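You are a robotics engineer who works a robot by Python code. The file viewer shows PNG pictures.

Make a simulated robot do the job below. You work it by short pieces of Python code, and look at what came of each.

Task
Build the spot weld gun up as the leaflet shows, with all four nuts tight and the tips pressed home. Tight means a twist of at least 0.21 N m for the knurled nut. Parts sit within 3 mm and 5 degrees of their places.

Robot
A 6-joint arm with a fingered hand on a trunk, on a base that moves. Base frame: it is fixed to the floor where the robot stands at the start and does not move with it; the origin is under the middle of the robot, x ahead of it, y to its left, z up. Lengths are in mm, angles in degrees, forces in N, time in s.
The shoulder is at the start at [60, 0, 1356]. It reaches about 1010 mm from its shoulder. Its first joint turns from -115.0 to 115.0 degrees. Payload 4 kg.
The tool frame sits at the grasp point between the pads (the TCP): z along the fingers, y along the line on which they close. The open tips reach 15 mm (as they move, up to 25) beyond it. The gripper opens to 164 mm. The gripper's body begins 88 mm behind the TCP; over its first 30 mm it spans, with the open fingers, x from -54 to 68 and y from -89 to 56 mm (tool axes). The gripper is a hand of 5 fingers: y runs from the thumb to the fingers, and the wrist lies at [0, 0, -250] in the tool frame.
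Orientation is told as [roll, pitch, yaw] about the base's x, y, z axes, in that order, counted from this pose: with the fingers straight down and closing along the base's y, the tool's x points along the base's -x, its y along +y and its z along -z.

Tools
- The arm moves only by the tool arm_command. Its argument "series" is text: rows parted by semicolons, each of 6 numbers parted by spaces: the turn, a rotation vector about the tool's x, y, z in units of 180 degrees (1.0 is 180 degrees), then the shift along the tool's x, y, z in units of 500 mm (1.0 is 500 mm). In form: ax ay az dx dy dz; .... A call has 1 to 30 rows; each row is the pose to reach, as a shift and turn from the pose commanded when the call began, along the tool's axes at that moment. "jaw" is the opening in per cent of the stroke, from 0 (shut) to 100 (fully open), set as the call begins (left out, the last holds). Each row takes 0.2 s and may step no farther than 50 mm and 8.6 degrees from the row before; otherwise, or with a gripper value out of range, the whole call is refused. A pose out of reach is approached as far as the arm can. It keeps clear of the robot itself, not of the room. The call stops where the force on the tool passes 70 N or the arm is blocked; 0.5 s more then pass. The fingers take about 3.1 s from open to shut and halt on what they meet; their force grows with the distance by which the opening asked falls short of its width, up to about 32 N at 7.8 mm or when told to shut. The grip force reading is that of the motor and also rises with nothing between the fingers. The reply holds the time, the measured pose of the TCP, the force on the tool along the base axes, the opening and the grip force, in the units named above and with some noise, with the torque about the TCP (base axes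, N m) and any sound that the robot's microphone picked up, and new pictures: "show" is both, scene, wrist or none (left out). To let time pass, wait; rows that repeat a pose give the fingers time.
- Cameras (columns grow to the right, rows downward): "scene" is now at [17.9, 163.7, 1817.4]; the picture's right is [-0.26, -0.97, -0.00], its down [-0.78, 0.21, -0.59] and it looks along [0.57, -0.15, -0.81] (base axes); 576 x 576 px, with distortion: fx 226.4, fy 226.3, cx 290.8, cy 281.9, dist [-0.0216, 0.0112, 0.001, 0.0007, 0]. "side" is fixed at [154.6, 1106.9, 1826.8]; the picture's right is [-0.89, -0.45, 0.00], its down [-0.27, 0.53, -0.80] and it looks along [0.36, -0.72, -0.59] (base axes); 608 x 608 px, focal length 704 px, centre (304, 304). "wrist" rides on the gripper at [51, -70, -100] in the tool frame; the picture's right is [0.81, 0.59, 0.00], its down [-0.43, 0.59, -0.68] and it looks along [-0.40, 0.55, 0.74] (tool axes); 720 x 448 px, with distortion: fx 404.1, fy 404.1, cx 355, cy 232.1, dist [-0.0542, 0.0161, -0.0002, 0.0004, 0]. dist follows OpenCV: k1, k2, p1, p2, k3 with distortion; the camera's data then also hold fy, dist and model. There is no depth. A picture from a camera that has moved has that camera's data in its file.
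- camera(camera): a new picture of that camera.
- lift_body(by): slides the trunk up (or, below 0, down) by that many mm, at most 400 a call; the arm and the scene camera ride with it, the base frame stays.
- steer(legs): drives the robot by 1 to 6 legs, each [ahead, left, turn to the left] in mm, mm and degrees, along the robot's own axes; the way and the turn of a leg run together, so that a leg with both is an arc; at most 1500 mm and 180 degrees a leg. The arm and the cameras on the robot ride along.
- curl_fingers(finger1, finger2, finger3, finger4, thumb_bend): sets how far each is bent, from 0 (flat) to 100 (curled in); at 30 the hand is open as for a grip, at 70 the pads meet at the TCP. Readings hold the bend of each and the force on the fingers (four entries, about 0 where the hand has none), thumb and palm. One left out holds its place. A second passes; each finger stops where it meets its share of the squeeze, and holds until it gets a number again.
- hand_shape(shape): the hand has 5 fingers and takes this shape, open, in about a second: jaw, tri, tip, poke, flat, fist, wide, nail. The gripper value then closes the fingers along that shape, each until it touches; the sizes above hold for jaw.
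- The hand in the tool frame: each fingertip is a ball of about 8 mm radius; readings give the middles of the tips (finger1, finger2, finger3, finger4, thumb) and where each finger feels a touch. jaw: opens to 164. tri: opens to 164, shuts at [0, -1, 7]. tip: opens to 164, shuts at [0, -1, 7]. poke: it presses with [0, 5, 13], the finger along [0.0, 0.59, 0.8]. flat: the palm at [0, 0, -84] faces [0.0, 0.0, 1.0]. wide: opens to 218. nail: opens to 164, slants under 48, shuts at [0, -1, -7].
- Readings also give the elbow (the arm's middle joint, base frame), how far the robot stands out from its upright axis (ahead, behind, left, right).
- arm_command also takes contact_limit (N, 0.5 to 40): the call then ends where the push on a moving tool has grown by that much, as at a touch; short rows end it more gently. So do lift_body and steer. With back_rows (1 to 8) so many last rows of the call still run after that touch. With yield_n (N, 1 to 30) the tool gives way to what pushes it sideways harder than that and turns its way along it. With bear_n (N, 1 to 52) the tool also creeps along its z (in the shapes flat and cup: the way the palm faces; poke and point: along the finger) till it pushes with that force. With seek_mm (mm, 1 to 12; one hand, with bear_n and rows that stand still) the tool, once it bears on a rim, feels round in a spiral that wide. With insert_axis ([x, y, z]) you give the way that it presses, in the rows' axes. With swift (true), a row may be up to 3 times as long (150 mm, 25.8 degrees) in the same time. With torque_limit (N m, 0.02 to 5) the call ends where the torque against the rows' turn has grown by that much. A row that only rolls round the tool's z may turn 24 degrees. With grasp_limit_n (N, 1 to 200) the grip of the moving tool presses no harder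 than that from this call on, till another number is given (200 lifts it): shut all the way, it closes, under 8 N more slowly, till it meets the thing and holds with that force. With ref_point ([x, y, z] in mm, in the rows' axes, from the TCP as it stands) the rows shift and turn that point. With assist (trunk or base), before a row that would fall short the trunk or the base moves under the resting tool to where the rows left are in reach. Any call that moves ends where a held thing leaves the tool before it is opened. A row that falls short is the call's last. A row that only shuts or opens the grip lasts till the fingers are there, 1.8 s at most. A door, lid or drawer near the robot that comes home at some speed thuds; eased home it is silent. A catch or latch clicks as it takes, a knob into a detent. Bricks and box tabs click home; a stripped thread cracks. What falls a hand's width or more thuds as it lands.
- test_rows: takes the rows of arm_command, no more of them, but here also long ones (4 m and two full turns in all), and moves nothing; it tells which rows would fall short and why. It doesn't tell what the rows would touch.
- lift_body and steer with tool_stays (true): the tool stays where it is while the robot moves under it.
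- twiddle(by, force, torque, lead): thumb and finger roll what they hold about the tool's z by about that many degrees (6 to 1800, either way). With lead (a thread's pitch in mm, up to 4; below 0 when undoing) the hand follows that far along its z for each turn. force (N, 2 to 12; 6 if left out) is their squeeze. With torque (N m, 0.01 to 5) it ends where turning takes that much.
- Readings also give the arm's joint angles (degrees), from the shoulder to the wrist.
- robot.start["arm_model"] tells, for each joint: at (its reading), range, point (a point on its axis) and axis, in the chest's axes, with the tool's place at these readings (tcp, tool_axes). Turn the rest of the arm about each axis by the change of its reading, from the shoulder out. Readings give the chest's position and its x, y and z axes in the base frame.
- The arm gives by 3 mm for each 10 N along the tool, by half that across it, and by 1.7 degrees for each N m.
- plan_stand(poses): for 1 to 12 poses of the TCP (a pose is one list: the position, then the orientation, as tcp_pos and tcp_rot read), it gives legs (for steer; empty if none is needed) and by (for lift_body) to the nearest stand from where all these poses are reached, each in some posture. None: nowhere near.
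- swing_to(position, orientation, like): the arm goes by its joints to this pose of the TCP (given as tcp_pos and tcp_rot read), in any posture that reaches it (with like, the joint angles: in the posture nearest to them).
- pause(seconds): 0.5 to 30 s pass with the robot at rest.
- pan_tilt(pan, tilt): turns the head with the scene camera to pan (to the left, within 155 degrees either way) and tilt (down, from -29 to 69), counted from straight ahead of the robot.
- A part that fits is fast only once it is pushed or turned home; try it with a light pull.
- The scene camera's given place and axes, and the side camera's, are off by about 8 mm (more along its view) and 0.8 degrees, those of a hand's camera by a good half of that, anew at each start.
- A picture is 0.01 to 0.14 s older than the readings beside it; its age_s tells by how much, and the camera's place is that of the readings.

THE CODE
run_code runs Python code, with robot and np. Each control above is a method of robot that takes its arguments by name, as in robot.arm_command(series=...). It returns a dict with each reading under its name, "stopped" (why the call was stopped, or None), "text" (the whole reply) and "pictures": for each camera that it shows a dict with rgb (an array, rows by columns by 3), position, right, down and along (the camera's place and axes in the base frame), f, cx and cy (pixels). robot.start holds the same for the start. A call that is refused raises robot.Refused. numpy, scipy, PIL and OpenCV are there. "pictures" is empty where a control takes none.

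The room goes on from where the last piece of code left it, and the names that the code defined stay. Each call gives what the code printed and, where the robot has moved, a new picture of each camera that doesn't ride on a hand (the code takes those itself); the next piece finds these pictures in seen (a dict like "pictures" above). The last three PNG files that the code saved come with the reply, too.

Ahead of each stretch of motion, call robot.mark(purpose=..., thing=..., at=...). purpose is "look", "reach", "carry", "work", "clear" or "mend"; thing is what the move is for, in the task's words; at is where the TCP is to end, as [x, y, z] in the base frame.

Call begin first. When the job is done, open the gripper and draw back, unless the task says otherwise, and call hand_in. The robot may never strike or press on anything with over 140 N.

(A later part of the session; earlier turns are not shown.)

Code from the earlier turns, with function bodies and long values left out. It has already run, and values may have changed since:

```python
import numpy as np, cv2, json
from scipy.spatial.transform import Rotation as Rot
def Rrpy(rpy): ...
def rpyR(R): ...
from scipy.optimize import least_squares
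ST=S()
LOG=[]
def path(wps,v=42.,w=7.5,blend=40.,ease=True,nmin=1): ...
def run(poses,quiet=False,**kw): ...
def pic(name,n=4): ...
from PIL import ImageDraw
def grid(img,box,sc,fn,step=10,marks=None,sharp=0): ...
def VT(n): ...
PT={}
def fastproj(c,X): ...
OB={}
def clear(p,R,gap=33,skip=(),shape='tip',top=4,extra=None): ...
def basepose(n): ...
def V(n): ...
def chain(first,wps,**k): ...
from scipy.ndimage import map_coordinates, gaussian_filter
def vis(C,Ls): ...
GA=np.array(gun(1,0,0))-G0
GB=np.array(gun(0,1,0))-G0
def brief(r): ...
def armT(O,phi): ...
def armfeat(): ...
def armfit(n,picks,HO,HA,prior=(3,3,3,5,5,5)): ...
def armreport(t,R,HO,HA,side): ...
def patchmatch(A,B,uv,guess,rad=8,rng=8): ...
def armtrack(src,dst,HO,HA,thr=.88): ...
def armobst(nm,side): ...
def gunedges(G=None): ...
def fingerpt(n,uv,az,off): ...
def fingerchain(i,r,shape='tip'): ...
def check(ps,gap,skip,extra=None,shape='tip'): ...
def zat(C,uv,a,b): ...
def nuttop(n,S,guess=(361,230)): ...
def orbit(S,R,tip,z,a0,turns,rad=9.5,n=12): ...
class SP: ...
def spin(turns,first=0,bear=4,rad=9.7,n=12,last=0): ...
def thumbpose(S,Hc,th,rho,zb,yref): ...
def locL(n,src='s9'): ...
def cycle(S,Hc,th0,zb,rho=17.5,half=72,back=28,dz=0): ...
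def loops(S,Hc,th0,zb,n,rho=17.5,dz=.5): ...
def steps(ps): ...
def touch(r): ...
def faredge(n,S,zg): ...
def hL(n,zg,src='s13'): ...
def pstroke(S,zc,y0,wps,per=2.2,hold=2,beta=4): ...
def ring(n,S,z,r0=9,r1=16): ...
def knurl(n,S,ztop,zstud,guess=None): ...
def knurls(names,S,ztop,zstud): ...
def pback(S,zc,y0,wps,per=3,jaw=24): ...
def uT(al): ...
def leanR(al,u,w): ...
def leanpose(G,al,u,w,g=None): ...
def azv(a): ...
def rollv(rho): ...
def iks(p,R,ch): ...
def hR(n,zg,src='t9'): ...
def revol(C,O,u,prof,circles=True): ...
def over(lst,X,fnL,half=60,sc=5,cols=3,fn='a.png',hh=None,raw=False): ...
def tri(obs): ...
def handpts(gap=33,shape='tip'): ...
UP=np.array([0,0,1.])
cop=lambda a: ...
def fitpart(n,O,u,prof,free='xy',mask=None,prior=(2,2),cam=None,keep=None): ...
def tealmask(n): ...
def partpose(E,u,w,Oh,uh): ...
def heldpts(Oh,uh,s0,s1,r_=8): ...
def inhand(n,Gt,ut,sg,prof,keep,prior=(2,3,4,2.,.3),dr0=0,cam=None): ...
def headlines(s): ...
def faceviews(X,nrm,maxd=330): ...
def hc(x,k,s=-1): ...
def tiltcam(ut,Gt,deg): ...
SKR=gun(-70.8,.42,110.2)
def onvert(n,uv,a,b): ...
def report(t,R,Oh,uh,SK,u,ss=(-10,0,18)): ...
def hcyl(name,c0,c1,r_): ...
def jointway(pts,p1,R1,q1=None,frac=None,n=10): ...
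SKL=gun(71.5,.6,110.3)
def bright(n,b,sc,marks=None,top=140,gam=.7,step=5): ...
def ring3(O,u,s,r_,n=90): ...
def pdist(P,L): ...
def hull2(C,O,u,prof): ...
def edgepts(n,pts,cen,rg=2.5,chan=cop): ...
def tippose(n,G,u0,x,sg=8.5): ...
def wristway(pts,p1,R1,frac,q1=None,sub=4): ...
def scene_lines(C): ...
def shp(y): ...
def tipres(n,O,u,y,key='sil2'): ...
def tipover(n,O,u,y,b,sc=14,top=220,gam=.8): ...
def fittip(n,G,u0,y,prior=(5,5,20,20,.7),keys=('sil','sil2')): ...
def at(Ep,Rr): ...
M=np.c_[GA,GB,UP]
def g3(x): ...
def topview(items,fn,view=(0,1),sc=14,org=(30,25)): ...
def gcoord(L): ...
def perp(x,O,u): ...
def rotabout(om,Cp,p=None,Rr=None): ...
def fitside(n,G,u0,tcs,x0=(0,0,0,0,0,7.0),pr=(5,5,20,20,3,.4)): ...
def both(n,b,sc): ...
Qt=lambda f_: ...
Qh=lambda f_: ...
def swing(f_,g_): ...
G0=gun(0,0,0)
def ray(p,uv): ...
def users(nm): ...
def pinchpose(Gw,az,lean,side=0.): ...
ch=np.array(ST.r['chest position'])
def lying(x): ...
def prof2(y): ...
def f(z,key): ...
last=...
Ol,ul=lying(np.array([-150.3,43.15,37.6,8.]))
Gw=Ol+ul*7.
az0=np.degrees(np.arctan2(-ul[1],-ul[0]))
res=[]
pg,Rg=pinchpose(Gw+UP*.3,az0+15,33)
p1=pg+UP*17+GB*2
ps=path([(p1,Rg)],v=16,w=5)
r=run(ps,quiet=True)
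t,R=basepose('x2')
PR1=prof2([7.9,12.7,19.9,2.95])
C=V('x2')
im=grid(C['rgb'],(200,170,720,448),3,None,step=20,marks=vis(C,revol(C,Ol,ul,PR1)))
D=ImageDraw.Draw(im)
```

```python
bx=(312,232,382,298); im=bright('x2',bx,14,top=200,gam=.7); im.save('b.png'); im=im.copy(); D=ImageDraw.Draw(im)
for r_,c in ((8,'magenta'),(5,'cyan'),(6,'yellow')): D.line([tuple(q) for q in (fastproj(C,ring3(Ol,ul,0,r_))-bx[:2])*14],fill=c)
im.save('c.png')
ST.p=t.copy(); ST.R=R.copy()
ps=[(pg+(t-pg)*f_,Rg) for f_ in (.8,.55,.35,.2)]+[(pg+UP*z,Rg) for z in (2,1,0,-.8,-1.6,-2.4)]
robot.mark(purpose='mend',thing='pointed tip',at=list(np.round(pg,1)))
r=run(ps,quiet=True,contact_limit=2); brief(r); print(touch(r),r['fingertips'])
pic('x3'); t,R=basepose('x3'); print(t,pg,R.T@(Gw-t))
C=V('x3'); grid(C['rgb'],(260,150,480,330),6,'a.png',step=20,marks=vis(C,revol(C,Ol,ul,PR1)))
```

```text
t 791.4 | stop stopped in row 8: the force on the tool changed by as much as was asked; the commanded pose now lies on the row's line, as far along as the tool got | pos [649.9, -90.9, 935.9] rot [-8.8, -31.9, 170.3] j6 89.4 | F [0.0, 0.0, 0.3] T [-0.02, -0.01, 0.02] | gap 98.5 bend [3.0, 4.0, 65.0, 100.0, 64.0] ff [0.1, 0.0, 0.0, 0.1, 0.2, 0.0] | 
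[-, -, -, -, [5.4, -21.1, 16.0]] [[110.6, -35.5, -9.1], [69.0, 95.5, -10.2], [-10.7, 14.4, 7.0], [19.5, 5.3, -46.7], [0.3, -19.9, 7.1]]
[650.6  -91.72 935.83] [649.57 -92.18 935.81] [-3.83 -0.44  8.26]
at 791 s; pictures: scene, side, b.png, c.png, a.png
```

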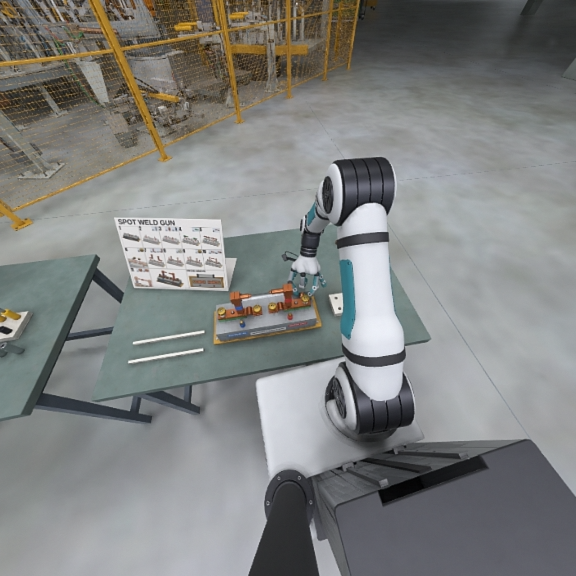

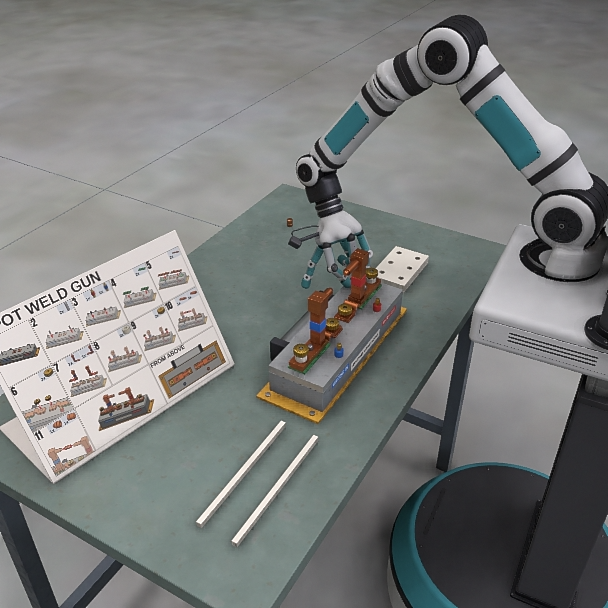

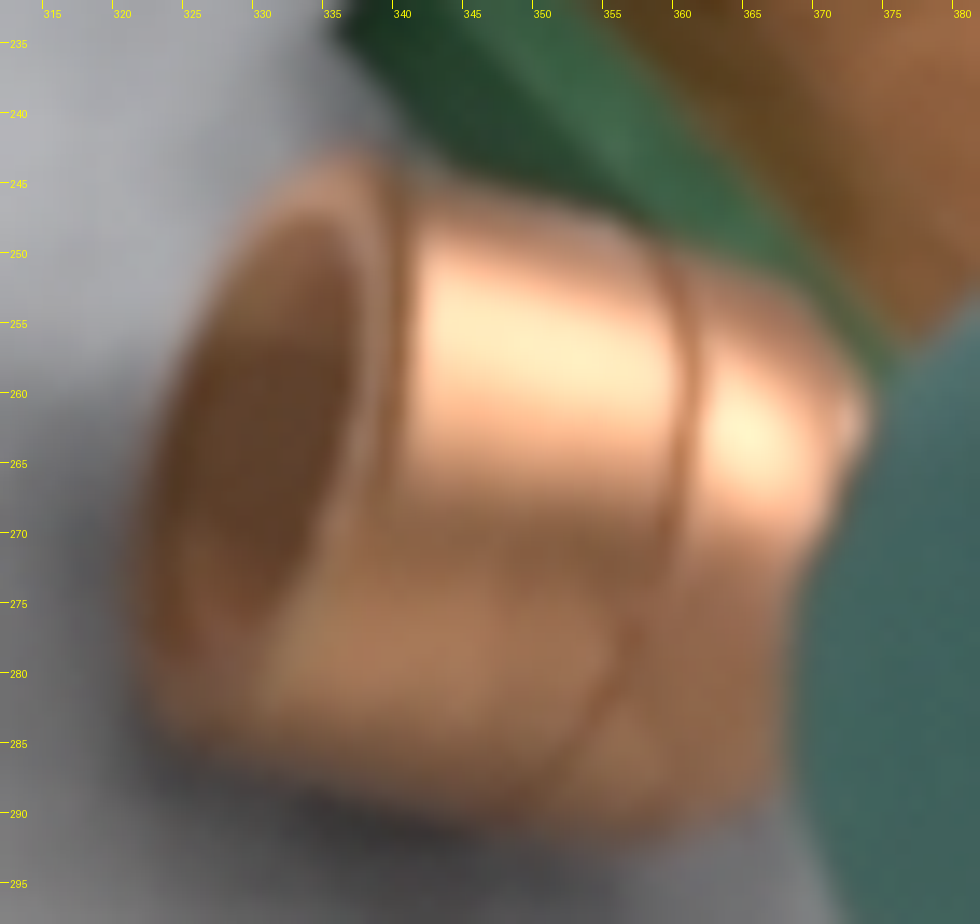

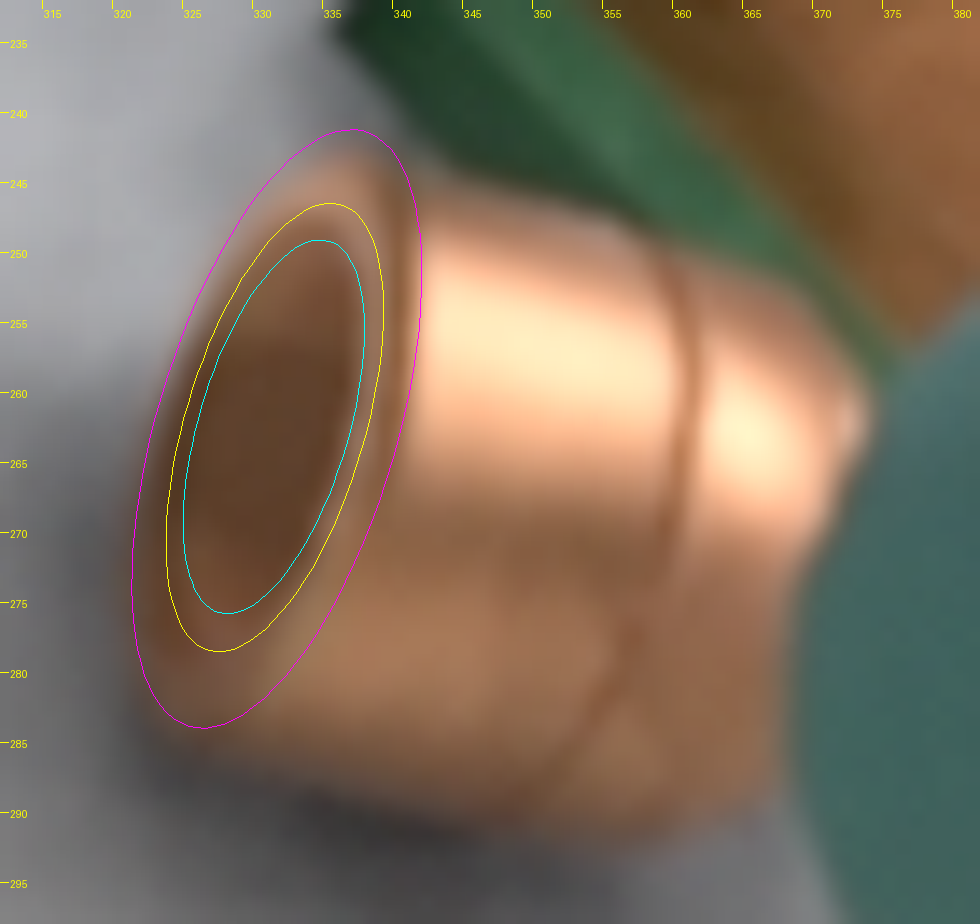

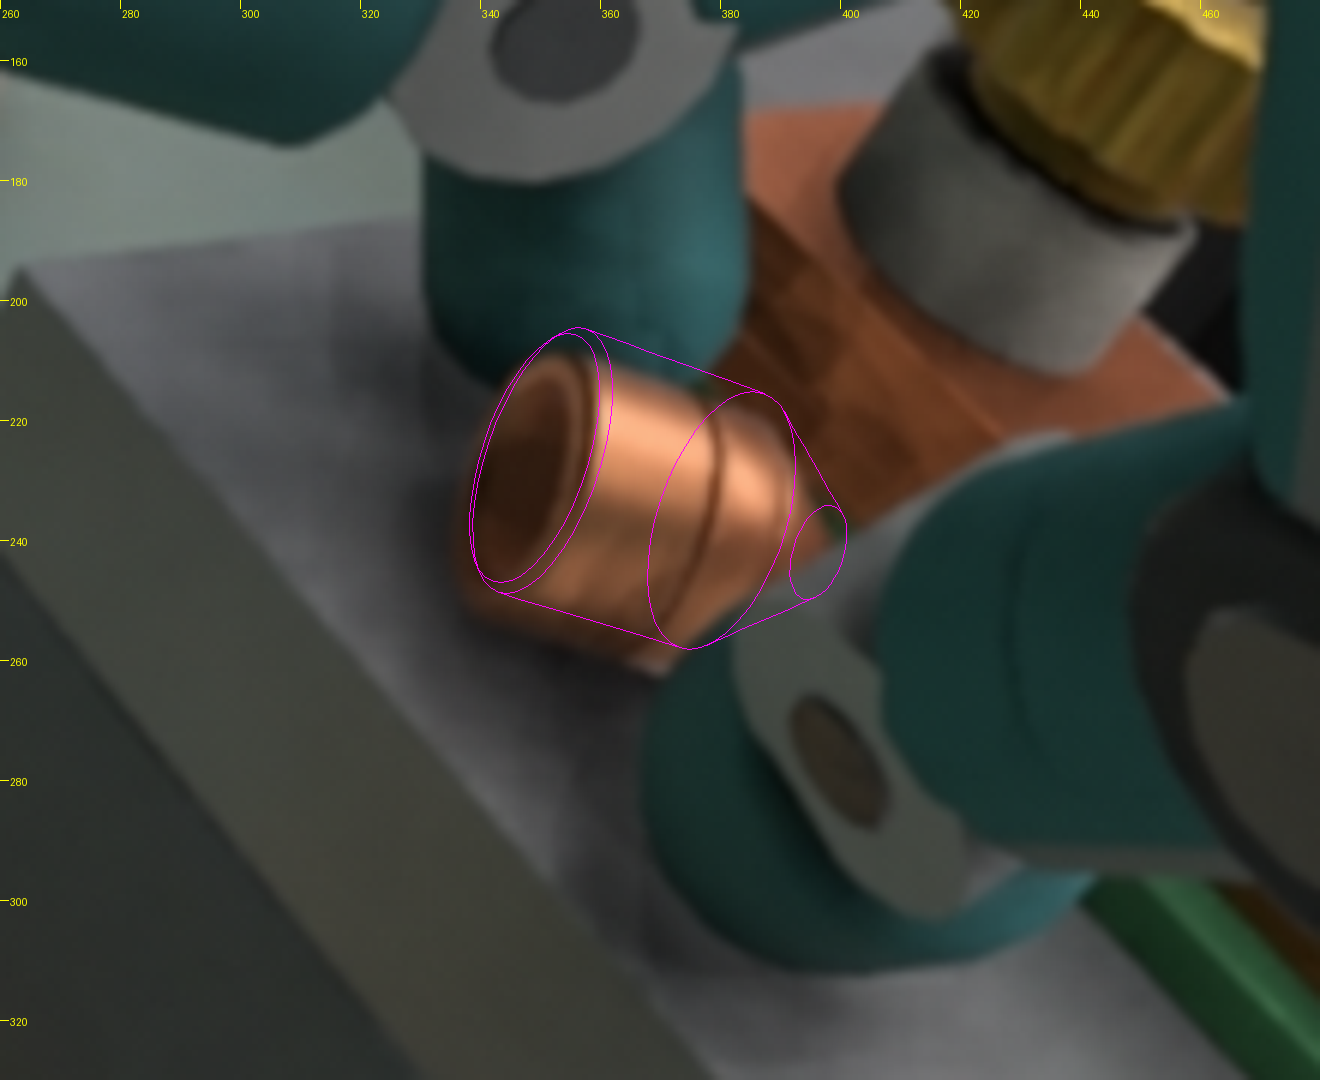

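```python
def siledges(n,C,O,u,prof,rg=4.,occl=None,step=3.):
    "edge points along the predicted outline, on the copper channel"
    L=hull2(C,O,u,prof); s=np.r_[0,np.cumsum(np.linalg.norm(np.diff(L,axis=0),axis=1))]; ss=np.arange(0,s[-1],step); P=np.c_[np.interp(ss,s,L[:,0]),np.interp(ss,s,L[:,1])]
    G=gaussian_filter(cop(V(n)['rgb'].astype(float)),.5); tg=np.roll(P,-1,0)-np.roll(P,1,0); N=np.c_[tg[:,1],-tg[:,0]]; N/=np.linalg.norm(N,axis=1)[:,None]; N*=np.sign(((P-P.mean(0))*N).sum(1))[:,None]
    q=np.arange(-rg-1,rg+1.01,.1); xy=P[:,None]+q[None,:,None]*N[:,None]; pr=map_coordinates(G,[xy[...,1]-.5,xy[...,0]-.5],order=3); d=pr[:,:-20]-pr[:,20:]; i=d.argmax(1)
    Q=P+q[10:-10][i][:,None]*N; ok=(d.max(1)>7)&(i>0)&(i<d.shape[1]-1)
    if occl is not None: ok&=np.array([cv2.pointPolygonTest(np.array(occl,np.float32),(float(a),float(b)),True)<-2 for a,b in Q])&np.array([cv2.pointPolygonTest(np.array(occl,np.float32),(float(a),float(b)),True)<-1 for a,b in P])
    return Q[ok]
def fitlying(n,O0,u0,prof,occl=None,pr=(4,4,8,.05),its=(5,3,2,1.5)):
    C=V(n); side=np.cross(UP,u0); x=np.zeros(4); mid=prof[-1][0]/2
    def ps(x): u=u0*np.cos(np.radians(x[2]))+side*np.sin(np.radians(x[2])); return O0+u0*(mid+x[0])+side*x[1]+UP*x[3]-u*mid,u
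    for rg in its:
        Q=siledges(n,C,*ps(x),prof,rg,occl); s_=least_squares(lambda x:np.r_[pdist(Q,hull2(C,*ps(x),prof))/.4,x/np.array(pr)],x,loss='cauchy'); x=s_.x
    print(n,len(Q),'x',x,'sd',np.sqrt(np.diag(np.linalg.pinv(s_.jac.T@s_.jac))),'med',np.median(np.abs(s_.fun[:-4])*.4).round(2)); return ps(x)
occ=[(367,275),(372,260),(382,247),(400,238),(440,220),(480,220),(480,320),(367,320)]
O3,u3=fitlying('x3',Ol,ul,PR1,occ)
grid(C['rgb'],(310,190,430,290),9,'a.png',step=20,marks=vis(C,revol(C,O3,u3,PR1)))
for x in ([-6.8,11.8,7.6],[.1,-14.2,7.]): e,s=perp(t+R@np.array(x),O3,u3); print('s %.1f'%s,np.round(e@M,1),np.linalg.norm(e).round(1))
```

```text
x3 43 x [-0.96 -1.52 -1.1  -0.83] sd [0.24 0.44 0.95 0.28] med 0.19
s 4.1 [-10.5  -8.4   1.4] 13.6
s 10.8 [9.8 7.9 1.6] 12.7
at 791 s; pictures: a.png
```

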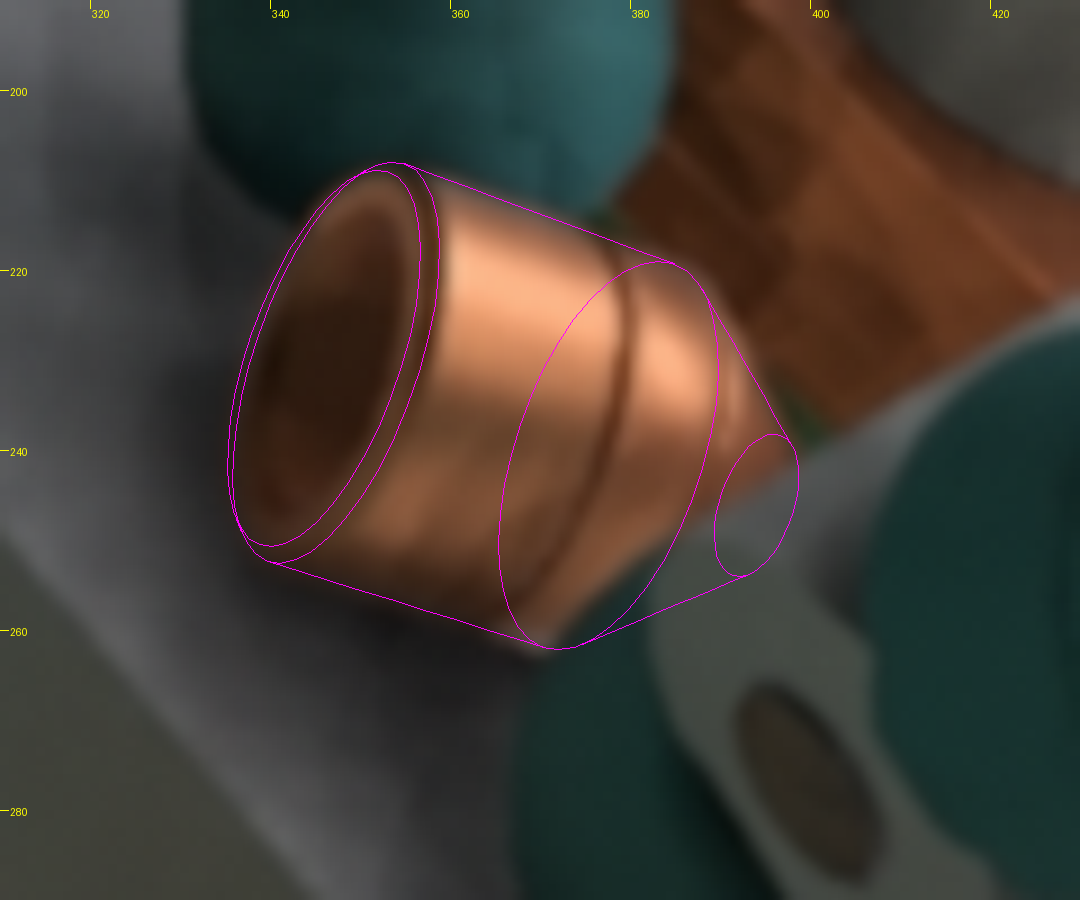

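```python
ST.p=t.copy(); ST.R=R.copy()
r=run([(t-u3*.8+UP*.2,R),(t-u3*1.5+UP*.2,R)],quiet=True); brief(r)
r=robot.curl_fingers(finger3=67.9,thumb_bend=67.9); ST.r=r; brief(r); print(touch(r),r['fingertips'])
pic('x4'); t,R=basepose('x4'); print(t)
C=V('x4'); grid(C['rgb'],(290,170,450,310),7,'a.png',step=20,marks=vis(C,revol(C,O3,u3,PR1)))
```

```text
t 792.2 | stop None | pos [650.4, -92.1, 937.7] rot [-8.8, -31.9, 170.3] j6 89.4 | F [0.2, 0.1, 0.2] T [-0.01, -0.02, 0.02] | gap 98.4 bend [3.0, 4.0, 65.0, 100.0, 64.0] ff [0.0, 0.0, 0.0, 0.0, 0.1, 0.1] | 
t 793.4 | stop None | pos [650.4, -92.1, 937.6] rot [-8.8, -31.9, 170.3] j6 89.4 | F [-0.2, 0.38, 0.19] T [0.01, -0.03, -0.02] | gap 99.5 bend [3.0, 4.0, 67.0, 100.0, 66.0] ff [0.0, 0.1, 4.4, 0.0, 4.2, 0.0] | 
[-, -, [-6.3, 7.3, 6.5], -, [-2.4, -9.2, 6.6]] [[110.6, -35.5, -9.1], [69.0, 95.5, -10.2], [-8.2, 13.5, 6.9], [19.5, 5.3, -46.7], [0.3, -13.1, 6.3]]
[650.89 -92.81 937.43]
at 793 s; pictures: scene, side, a.png
```

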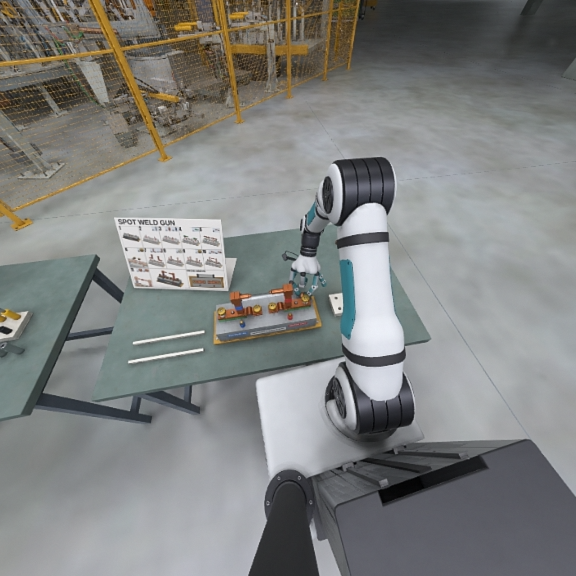

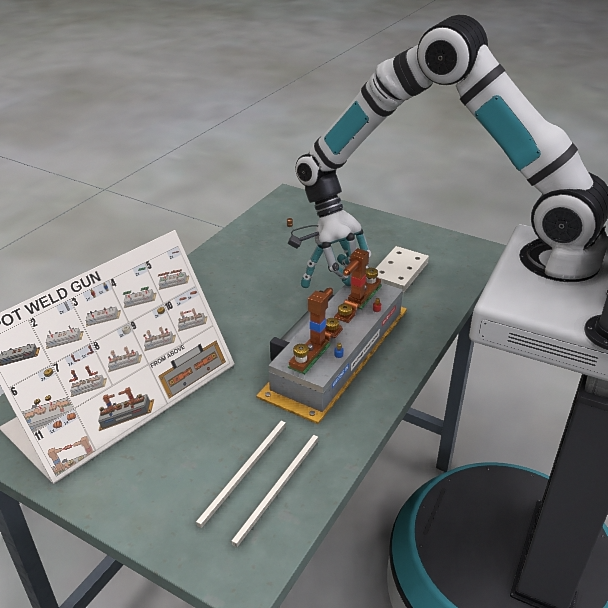

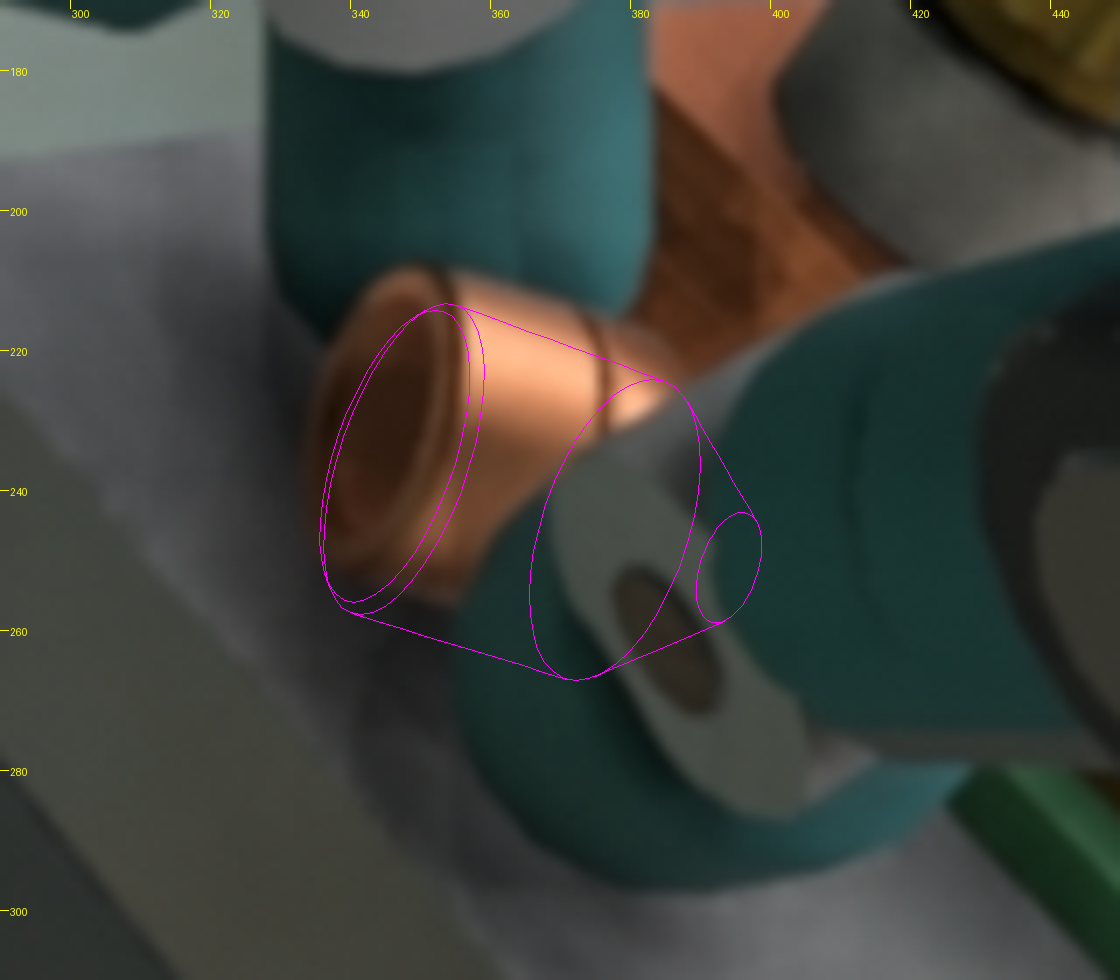

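```python
def fitfree(n,O0,u0,prof,occl=None,pr=(4,4,10,10,.5),its=(5,3,2,1.5),sg=8.5,cam=None):
    "pose of a turned part in the tool frame from its outline"
    C=VT(n); x=np.zeros(5); G=O0+u0*sg
    for rg in its:
        Q=siledges(n,C,*tippose(n,G,u0,x,sg),prof,rg,occl); s_=least_squares(lambda x:np.r_[pdist(Q,hull2(C,*tippose(n,G,u0,x,sg),prof))/.4,x/np.array(pr)],x,loss='cauchy'); x=s_.x
    O,u=tippose(n,G,u0,x,sg); print(n,len(Q),'x',x,'sd',np.sqrt(np.diag(np.linalg.pinv(s_.jac.T@s_.jac))),'med',np.median(np.abs(s_.fun[:-5])*.4).round(2),'O',O,'u',u); return O,u
occT=[(353,275),(357,250),(368,234),(385,223),(395,215),(420,205),(480,205),(480,320),(353,320)]
t3,R3=basepose('x3'); O4,u4=fitfree('x4',R3.T@(O3-t3)+np.array([.8,1.,0]),R3.T@u3,PR1,occT)
def fingers_on(O,u,r):
    for i in (1,2,4):
        if r['finger forces'][i]>.3: e,s=perp(np.array(r['fingertips'][i]),O,u); print('  finger',i,'s %.1f'%s,'off',e.round(1),np.linalg.norm(e).round(1))
fingers_on(O4,u4,r)
ST.R=R.copy(); ST.p=t.copy()
r=run([(t+UP*z+GB*z*.1,R) for z in (2,6,10)],quiet=True); brief(r); print(touch(r),r['fingertips'])
pic('x5'); t,R=basepose('x5')
O5,u5=fitfree('x5',O4,u4,PR1,occT); fingers_on(O5,u5,r)
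C=VT('x5'); grid(C['rgb'],(290,170,450,310),7,'a.png',step=20,marks=vis(C,revol(C,O5,u5,PR1)))
```

```text
x4 33 x [0.53 0.24 3.24 5.75 1.83] sd [0.06 0.11 0.87 2.36 0.89] med 0.11 O [2.92 3.11 5.53] u [-0.76 -0.36  0.55]
  finger 2 s 5.5 off [-7.  12.3 -1.6] 14.3
  finger 4 s 8.2 off [  3.6 -13.3  -3.7] 14.3
t 794.5 | stop None | pos [652.7, -93.3, 948.1] rot [-8.8, -31.9, 170.3] j6 89.7 | F [-0.6, -0.3, -0.8] T [0.0, -0.02, -0.01] | gap 99.5 bend [3.0, 4.0, 68.0, 100.0, 66.0] ff [0.1, 0.0, 4.8, 0.1, 4.6, 0.0] | 
[-, -, [-5.6, 5.1, 5.7], -, [-1.9, -10.2, 7.3]] [[110.6, -35.5, -9.1], [69.0, 95.5, -10.2], [-7.5, 10.2, 5.5], [19.5, 5.3, -46.7], [-0.1, -14.8, 6.8]]
x5 33 x [-0.07  0.86  0.79 -1.03 -0.21] sd [0.06 0.09 0.71 2.18 0.56] med 0.16 O [2.56 2.42 5.72] u [-0.77 -0.36  0.53]
  finger 2 s 4.8 off [-6.4  9.5 -2.7] 11.8
  finger 4 s 8.9 off [  4.2 -14.   -3.6] 15.0
at 794 s; pictures: scene, side, a.png
```

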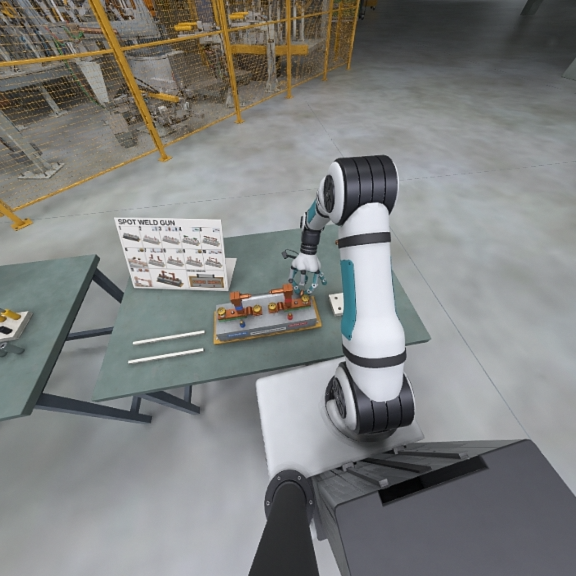

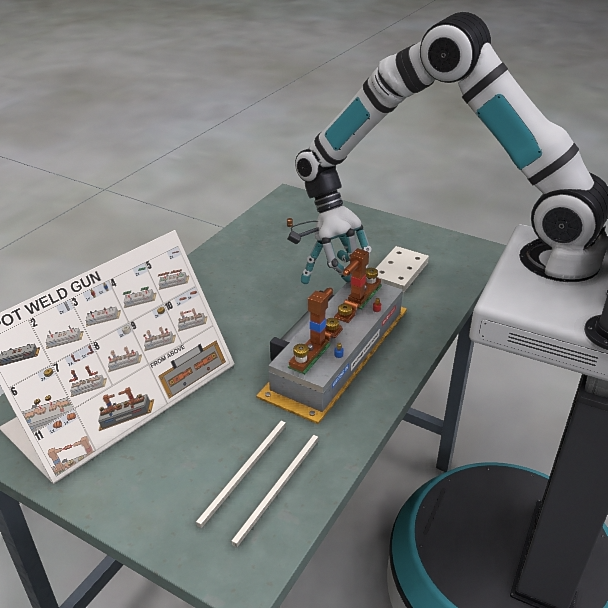

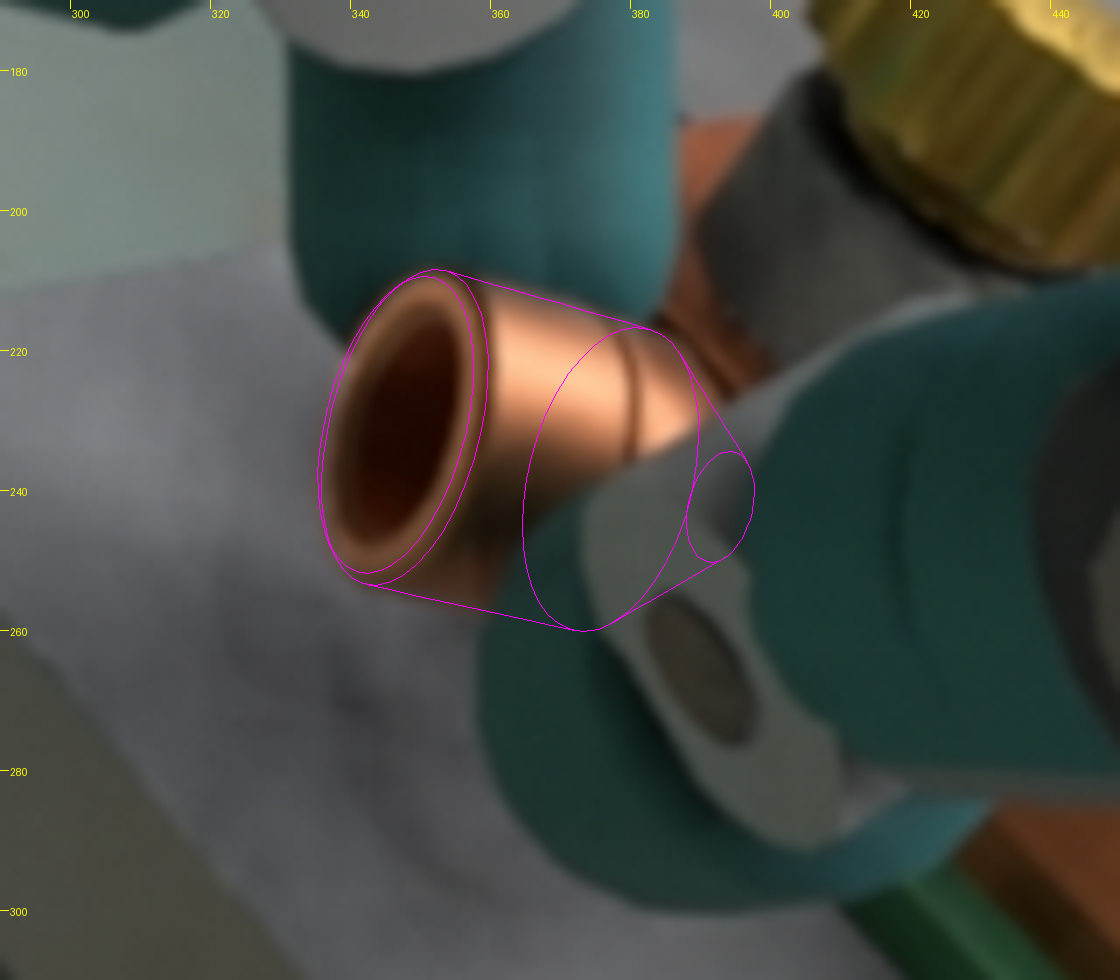

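```python
TZ=850.6
Mt=O5+u5*7
LR=Rot.from_rotvec(UP*np.radians(-90)).as_matrix()@Rrpy([0,0,0]); 
L1=np.array([850.,-110.,TZ+8])
pl,Rl=pinchpose(L1,85,4); pl=L1-Rl@Mt; print(rpyR(Rl),Rl@u5,iks(pl,Rl,ch),clear(pl,Rl,12,(),'two',3))
ST.p=t.copy(); ST.R=R.copy()
p1=pl+UP*12
wp,q1=wristway([t+UP*25+GB*12,t+UP*40+GB*90,p1+UP*50-GB*25],p1,Rl,frac=(.02,.3,.92))
ps=chain(path(wp[:-4],v=30,w=7.,blend=40),[(p1,Rl)],v=18,w=5,ease=False); print(steps(ps))
c,ok=check(ps,12,(),extra=heldpts(O5,u5,0,20),shape='two')
print([clear(p,Rr,12,(),'two',1)[0] for p,Rr in ps])
```

```text
[ -0.96  -3.88 -81.07] [-0.24 -0.85 -0.47] (np.float64(36.868330022066075), array([-1.03, 53.67,  0.  , 82.79, -5.66, 44.13, -3.79])) [(1.4, 'table', 'f3'), (62.9, 'aircyl', 'cam'), (94.0, 'gun', 'cam')]
6.834302544641348
21 rows [(8.6, 'table', 'held', 20), (11.8, 'aRfoot', 'held', 0), (13.2, 'nutoR', 'f3', 0), (13.8, 'gun', 'held', 0), (15.2, 'plateR', 'held', 0)] | ik True min [-1. 36.  0. 83. -6. 45. -4.] max [  5.  52.   0. 101.  12.  70.  89.]
[(17.8, 'nutoR', 'f3'), (35.3, 'nutoR', 'f3'), (43.9, 'gun', 'f3'), (54.0, 'gun', 'f3'), (65.5, 'aircyl', 'th'), (70.9, 'aircyl', 'th'), (72.7, 'aircyl', 'th'), (71.6, 'aircyl', 'th'), (71.7, 'aircyl', 'th'), (72.9, 'aircyl', 'th'), (75.2, 'aircyl', 'th'), (77.5, 'aircyl', 'th'), (78.6, 'aircyl', 'th'), (77.0, 'table', 'f3'), (71.5, 'table', 'f3'), (66.0, 'table', 'f3'), (63.3, 'table', 'f3'), (50.8, 'table', 'f3'), (38.3, 'table', 'f3'), (25.9, 'table', 'f3'), (13.4, 'table', 'f3')]
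at 794 s; pictures: none, as the robot has not moved
```

```python
robot.mark(purpose='mend',thing='pointed tip',at=list(np.round(pl,1)))
r=run(ps,quiet=True); brief(r); print(touch(r))
if r['stopped'] is None and r['finger forces'][4]>2:
    p0=ST.p.copy()
    r=run([(p0-UP*z,Rl) for z in (3,6,8,9.5,10.7,11.7,12.7,13.7,14.7,15.7)],quiet=True,contact_limit=2.5); brief(r); print(touch(r),r['fingertips'])
pic('x6'); t,R=basepose('x6'); print(t,pl)
uf=Rl@u5; uf[2]=0; uf/=np.linalg.norm(uf)
C=V('x6'); grid(C['rgb'],(290,170,450,310),7,'a.png',step=20,marks=vis(C,revol(C,L1-uf*7,uf,PR1)))
```

```text
t 799.2 | stop None | pos [848.9, -107.3, 881.3] rot [-0.8, -3.9, -81.1] j6 -3.8 | F [-0.4, 0.7, -0.8] T [0.0, -0.02, 0.0] | gap 99.5 bend [3.0, 4.0, 68.0, 100.0, 66.0] ff [0.0, 0.1, 4.7, 0.0, 4.4, 0.0] | 
[-, -, [-6.1, 5.0, 6.2], -, [-2.2, -9.7, 7.1]]
t 801.5 | stop None | pos [847.8, -105.3, 865.5] rot [-0.7, -3.8, -81.3] j6 -3.5 | F [-0.6, 0.7, 2.6] T [0.01, 0.05, 0.0] | gap 99.5 bend [3.0, 4.0, 68.0, 100.0, 66.0] ff [0.1, 0.0, 5.4, 0.0, 5.4, 0.1] | 
[-, -, [-5.2, 5.1, 6.6], -, [-2.2, -9.8, 7.6]] [[110.6, -35.5, -9.1], [69.0, 95.5, -10.2], [-8.5, 9.9, 5.3], [19.5, 5.3, -46.7], [-0.1, -14.8, 6.8]]
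[ 848.29 -105.3   865.72] [ 849.76 -106.55  867.79]
at 802 s; pictures: scene, side, a.png
```

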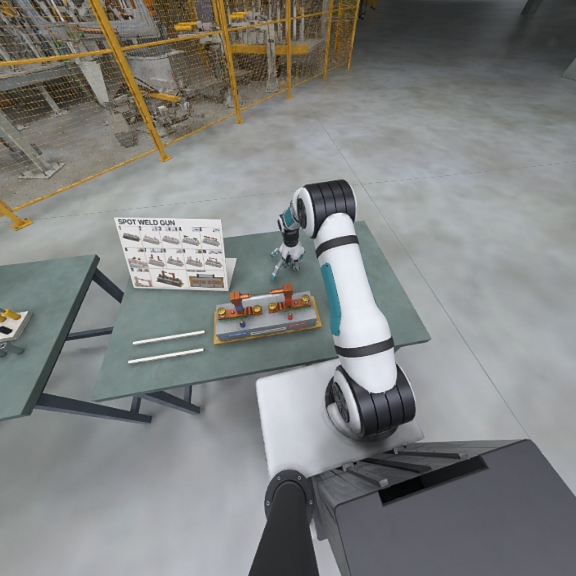

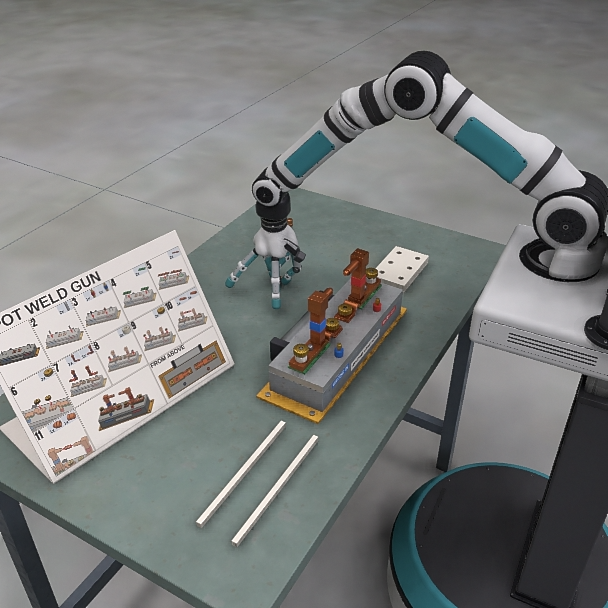

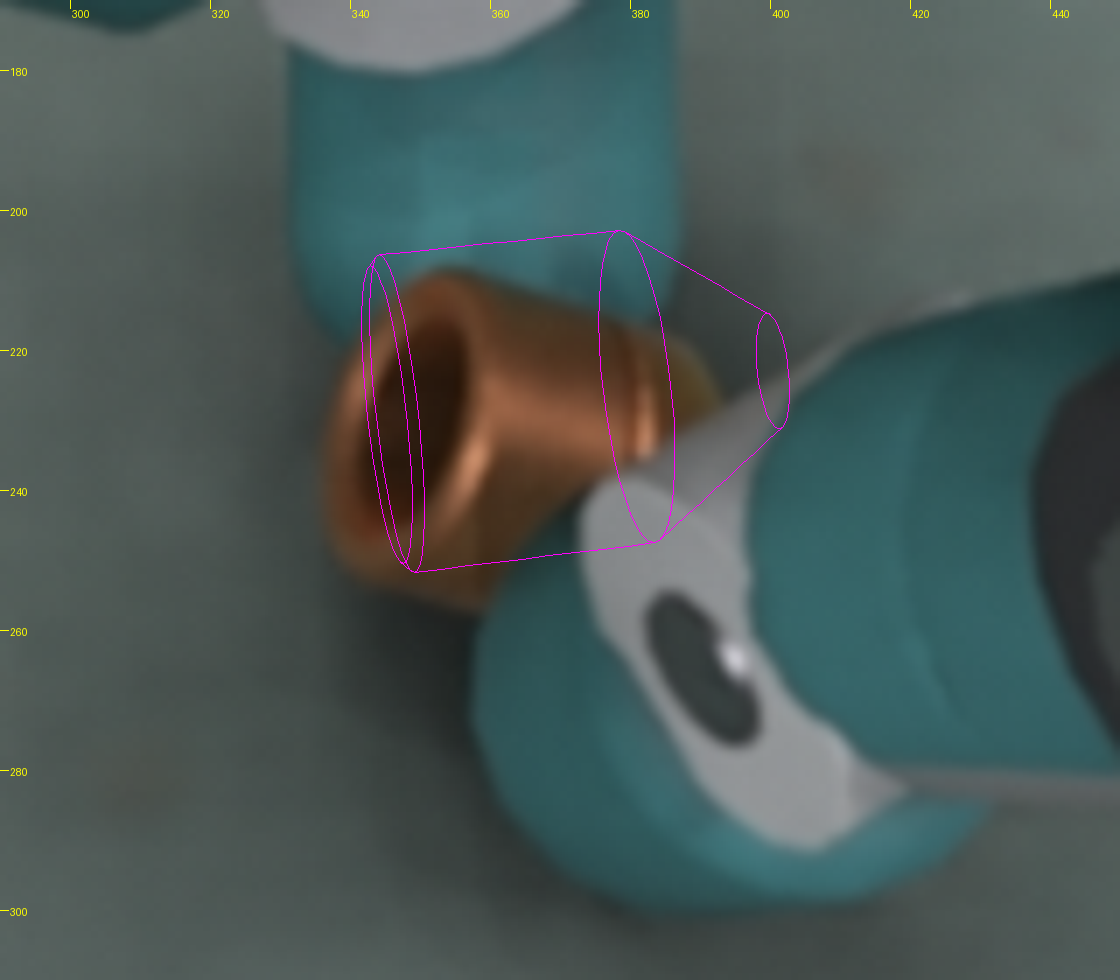

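```python
p0=ST.p.copy()
r=run([(p0-uf*a_-UP*z_,Rl) for a_,z_ in ((1,.5),(2.5,1.1),(4,1.7),(5.5,2.2),(6.5,2.5))],quiet=True); brief(r); print(touch(r),r['fingertips'])
pic('x7'); t,R=basepose('x7'); print(t)
ui=R.T@uf*.5+u5*.5; ui/=np.linalg.norm(ui)
O7,u7=fitfree('x7',O5+u5*7-ui*7,ui,PR1,occT,pr=(4,4,20,20,.5),its=(7,5,3,2,1.5)); print('axis in base',R@u7)
C=VT('x7'); grid(C['rgb'],(290,170,450,310),7,'a.png',step=20,marks=vis(C,revol(C,O7,u7,PR1)))
```

```text
t 803.0 | stop None | pos [851.9, -100.2, 865.9] rot [-0.7, -3.9, -81.2] j6 -2.9 | F [1.0, -1.9, 7.1] T [-0.05, -0.09, -0.03] | gap 99.3 bend [3.0, 4.0, 66.0, 100.0, 67.0] ff [0.0, 0.1, 12.1, 0.1, 3.4, 0.0] | 
[-, -, [-4.9, 12.2, 13.0], -, [-2.8, -8.9, 5.9]] [[110.6, -35.5, -9.1], [69.0, 95.5, -10.2], [-9.3, 12.2, 6.8], [19.5, 5.3, -46.7], [-0.4, -14.4, 7.0]]
[851.74 -99.72 865.52]
x7 34 x [ 0.83  0.66 -1.85  2.6  -0.17] sd [0.05 0.09 0.67 1.64 0.52] med 0.11 O [2.24 2.56 6.19] u [-0.85 -0.39  0.36]
axis in base [-0.26 -0.92 -0.29]
at 804 s; pictures: scene, side, a.png
```

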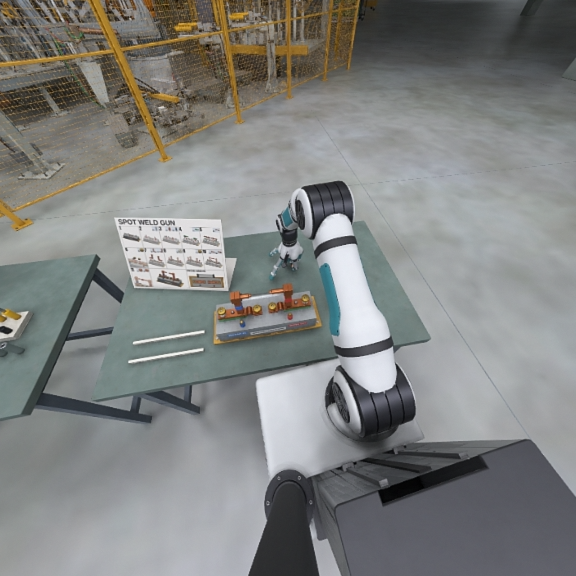

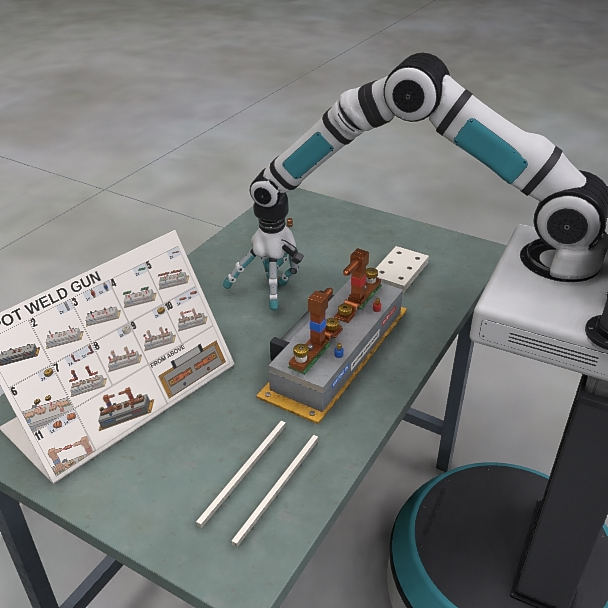

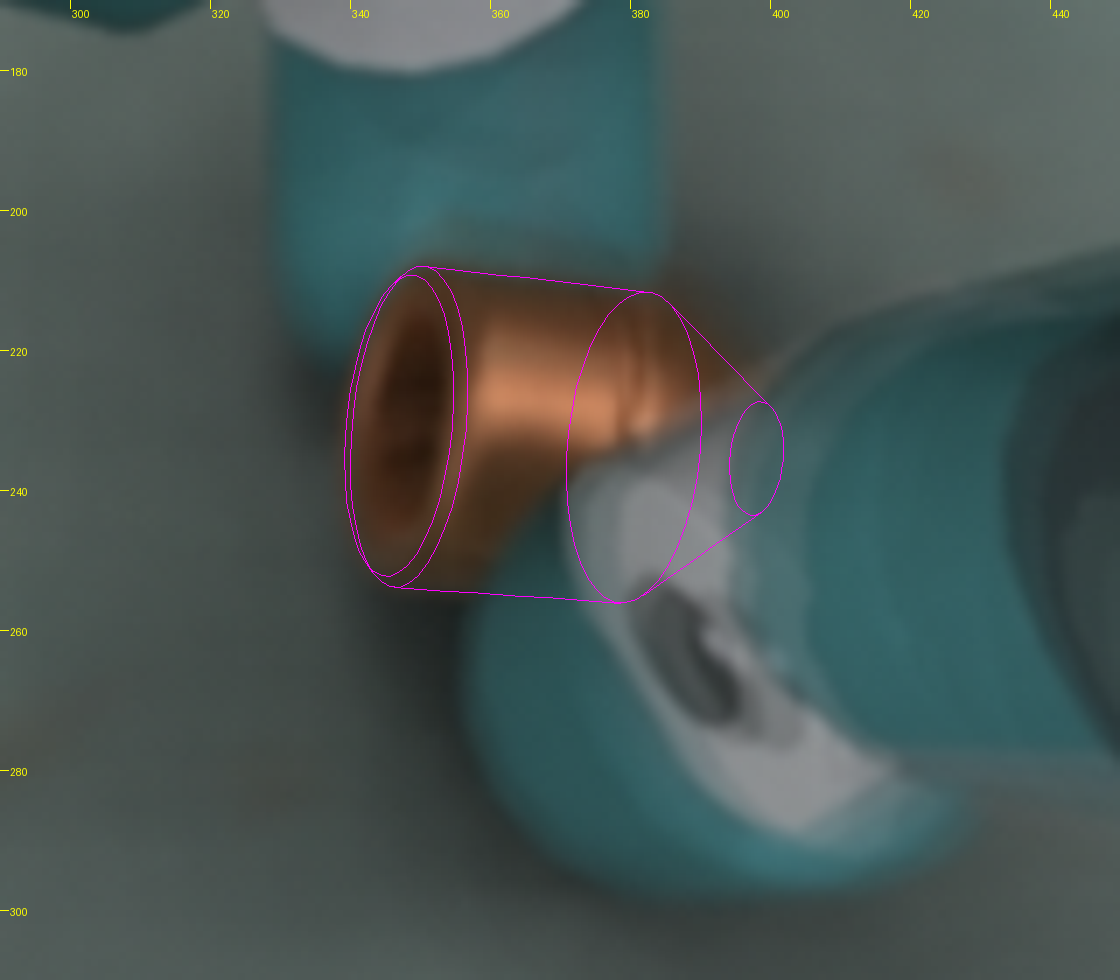

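```python
pic('x8',1)
O8_,u8_=fitfree('x8',O7,u7,PR1,occT,pr=(4,4,20,20,.5),its=(7,5,3,2,1.5)); print('axis in base',R@u8_)
C=VT('x8'); grid(C['rgb'],(290,170,450,310),7,'a.png',step=20,marks=vis(C,revol(C,O8_,u8_,PR1)))
```

```text
x8 34 x [-0.2  -0.01 -0.58  3.   -0.76] sd [0.06 0.1  0.61 1.6  0.82] med 0.08 O [2.62 1.78 5.39] u [-0.84 -0.36  0.4 ]
axis in base [-0.22 -0.91 -0.34]
at 804 s; pictures: a.png
```

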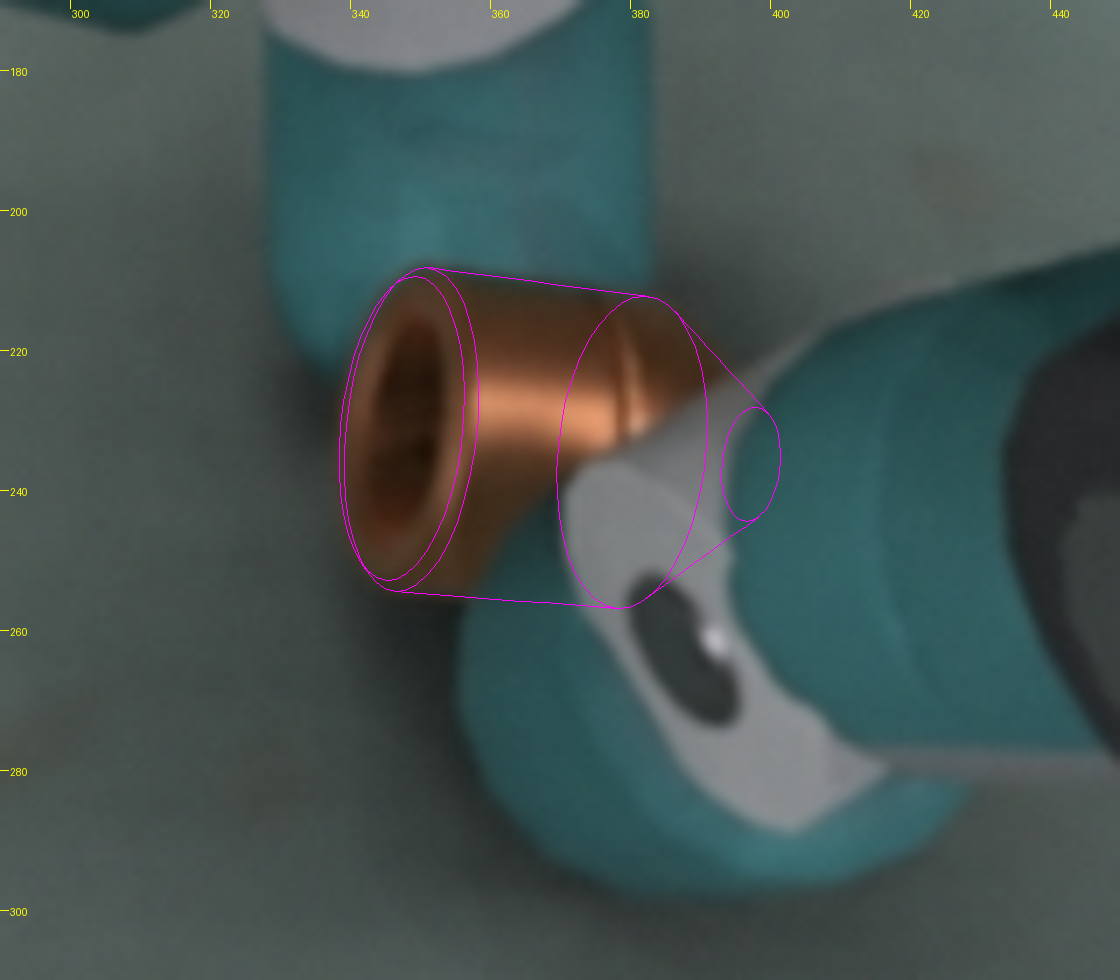

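```python
import inspect
print(ST.p, rpyR(ST.R) if callable(rpyR) else None)
print(ST.r['text'][:1500])
```

```text
[ 851.56 -100.3   861.59] [ -0.96  -3.88 -81.07]
t: 803.0
tcp_pos: [851.9, -100.2, 865.9]
tcp_rot: [-0.7, -3.9, -81.2]
ft_force: [1.0, -1.9, 7.1]
torque: [-0.05, -0.09, -0.03]
finger_gap: 99.3
gripper_force: 7.8
shape: fingers
bend: [3.0, 4.0, 66.0, 100.0, 67.0]
finger forces: [0.0, 0.1, 12.1, 0.1, 3.4, 0.0]
fingertips: [[110.6, -35.5, -9.1], [69.0, 95.5, -10.2], [-9.3, 12.2, 6.8], [19.5, 5.3, -46.7], [-0.4, -14.4, 7.0]]
touch: [-, -, [-4.9, 12.2, 13.0], -, [-2.8, -8.9, 5.9]]
joint angles: [-1.2, 53.9, 0.0, 82.5, -5.7, 44.0, -2.9]
elbow: [546.6, -91.9, 1385.9]
joints allow a turn about the tool's z of: [170.0, -170.0]
trunk travel left (down, up): [-733.0, 257.0]
robot x, y, heading: [174.6, -103.8, 0.4]
stands out: [773.0, 349.0, 308.0, 308.0]
chest position: [178.1, -102.2, 1204.7]
chest axes: [[1.0, 0.009, -0.0013], [-0.009, 1.0, -0.0007], [0.0013, 0.0007, 1.0]]
head pan, tilt: [-14.9, 53.9]
at 804 s; pictures: none, as the robot has not moved
```

```python
pic('y0',6)
C=V('y0')
from PIL import Image
Image.fromarray(C['rgb']).resize((1440,896),Image.LANCZOS).save('y0.png')
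t,R=basepose('y0'); print(t,rpyR(R)); print('O',t+R@O8_,'u',R@u8_)
```

```text
[851.42 -99.61 865.97] [ -0.63  -3.87 -81.15]
O [852.77 -97.12 860.39] u [-0.22 -0.91 -0.34]
at 804 s; pictures: y0.png
```

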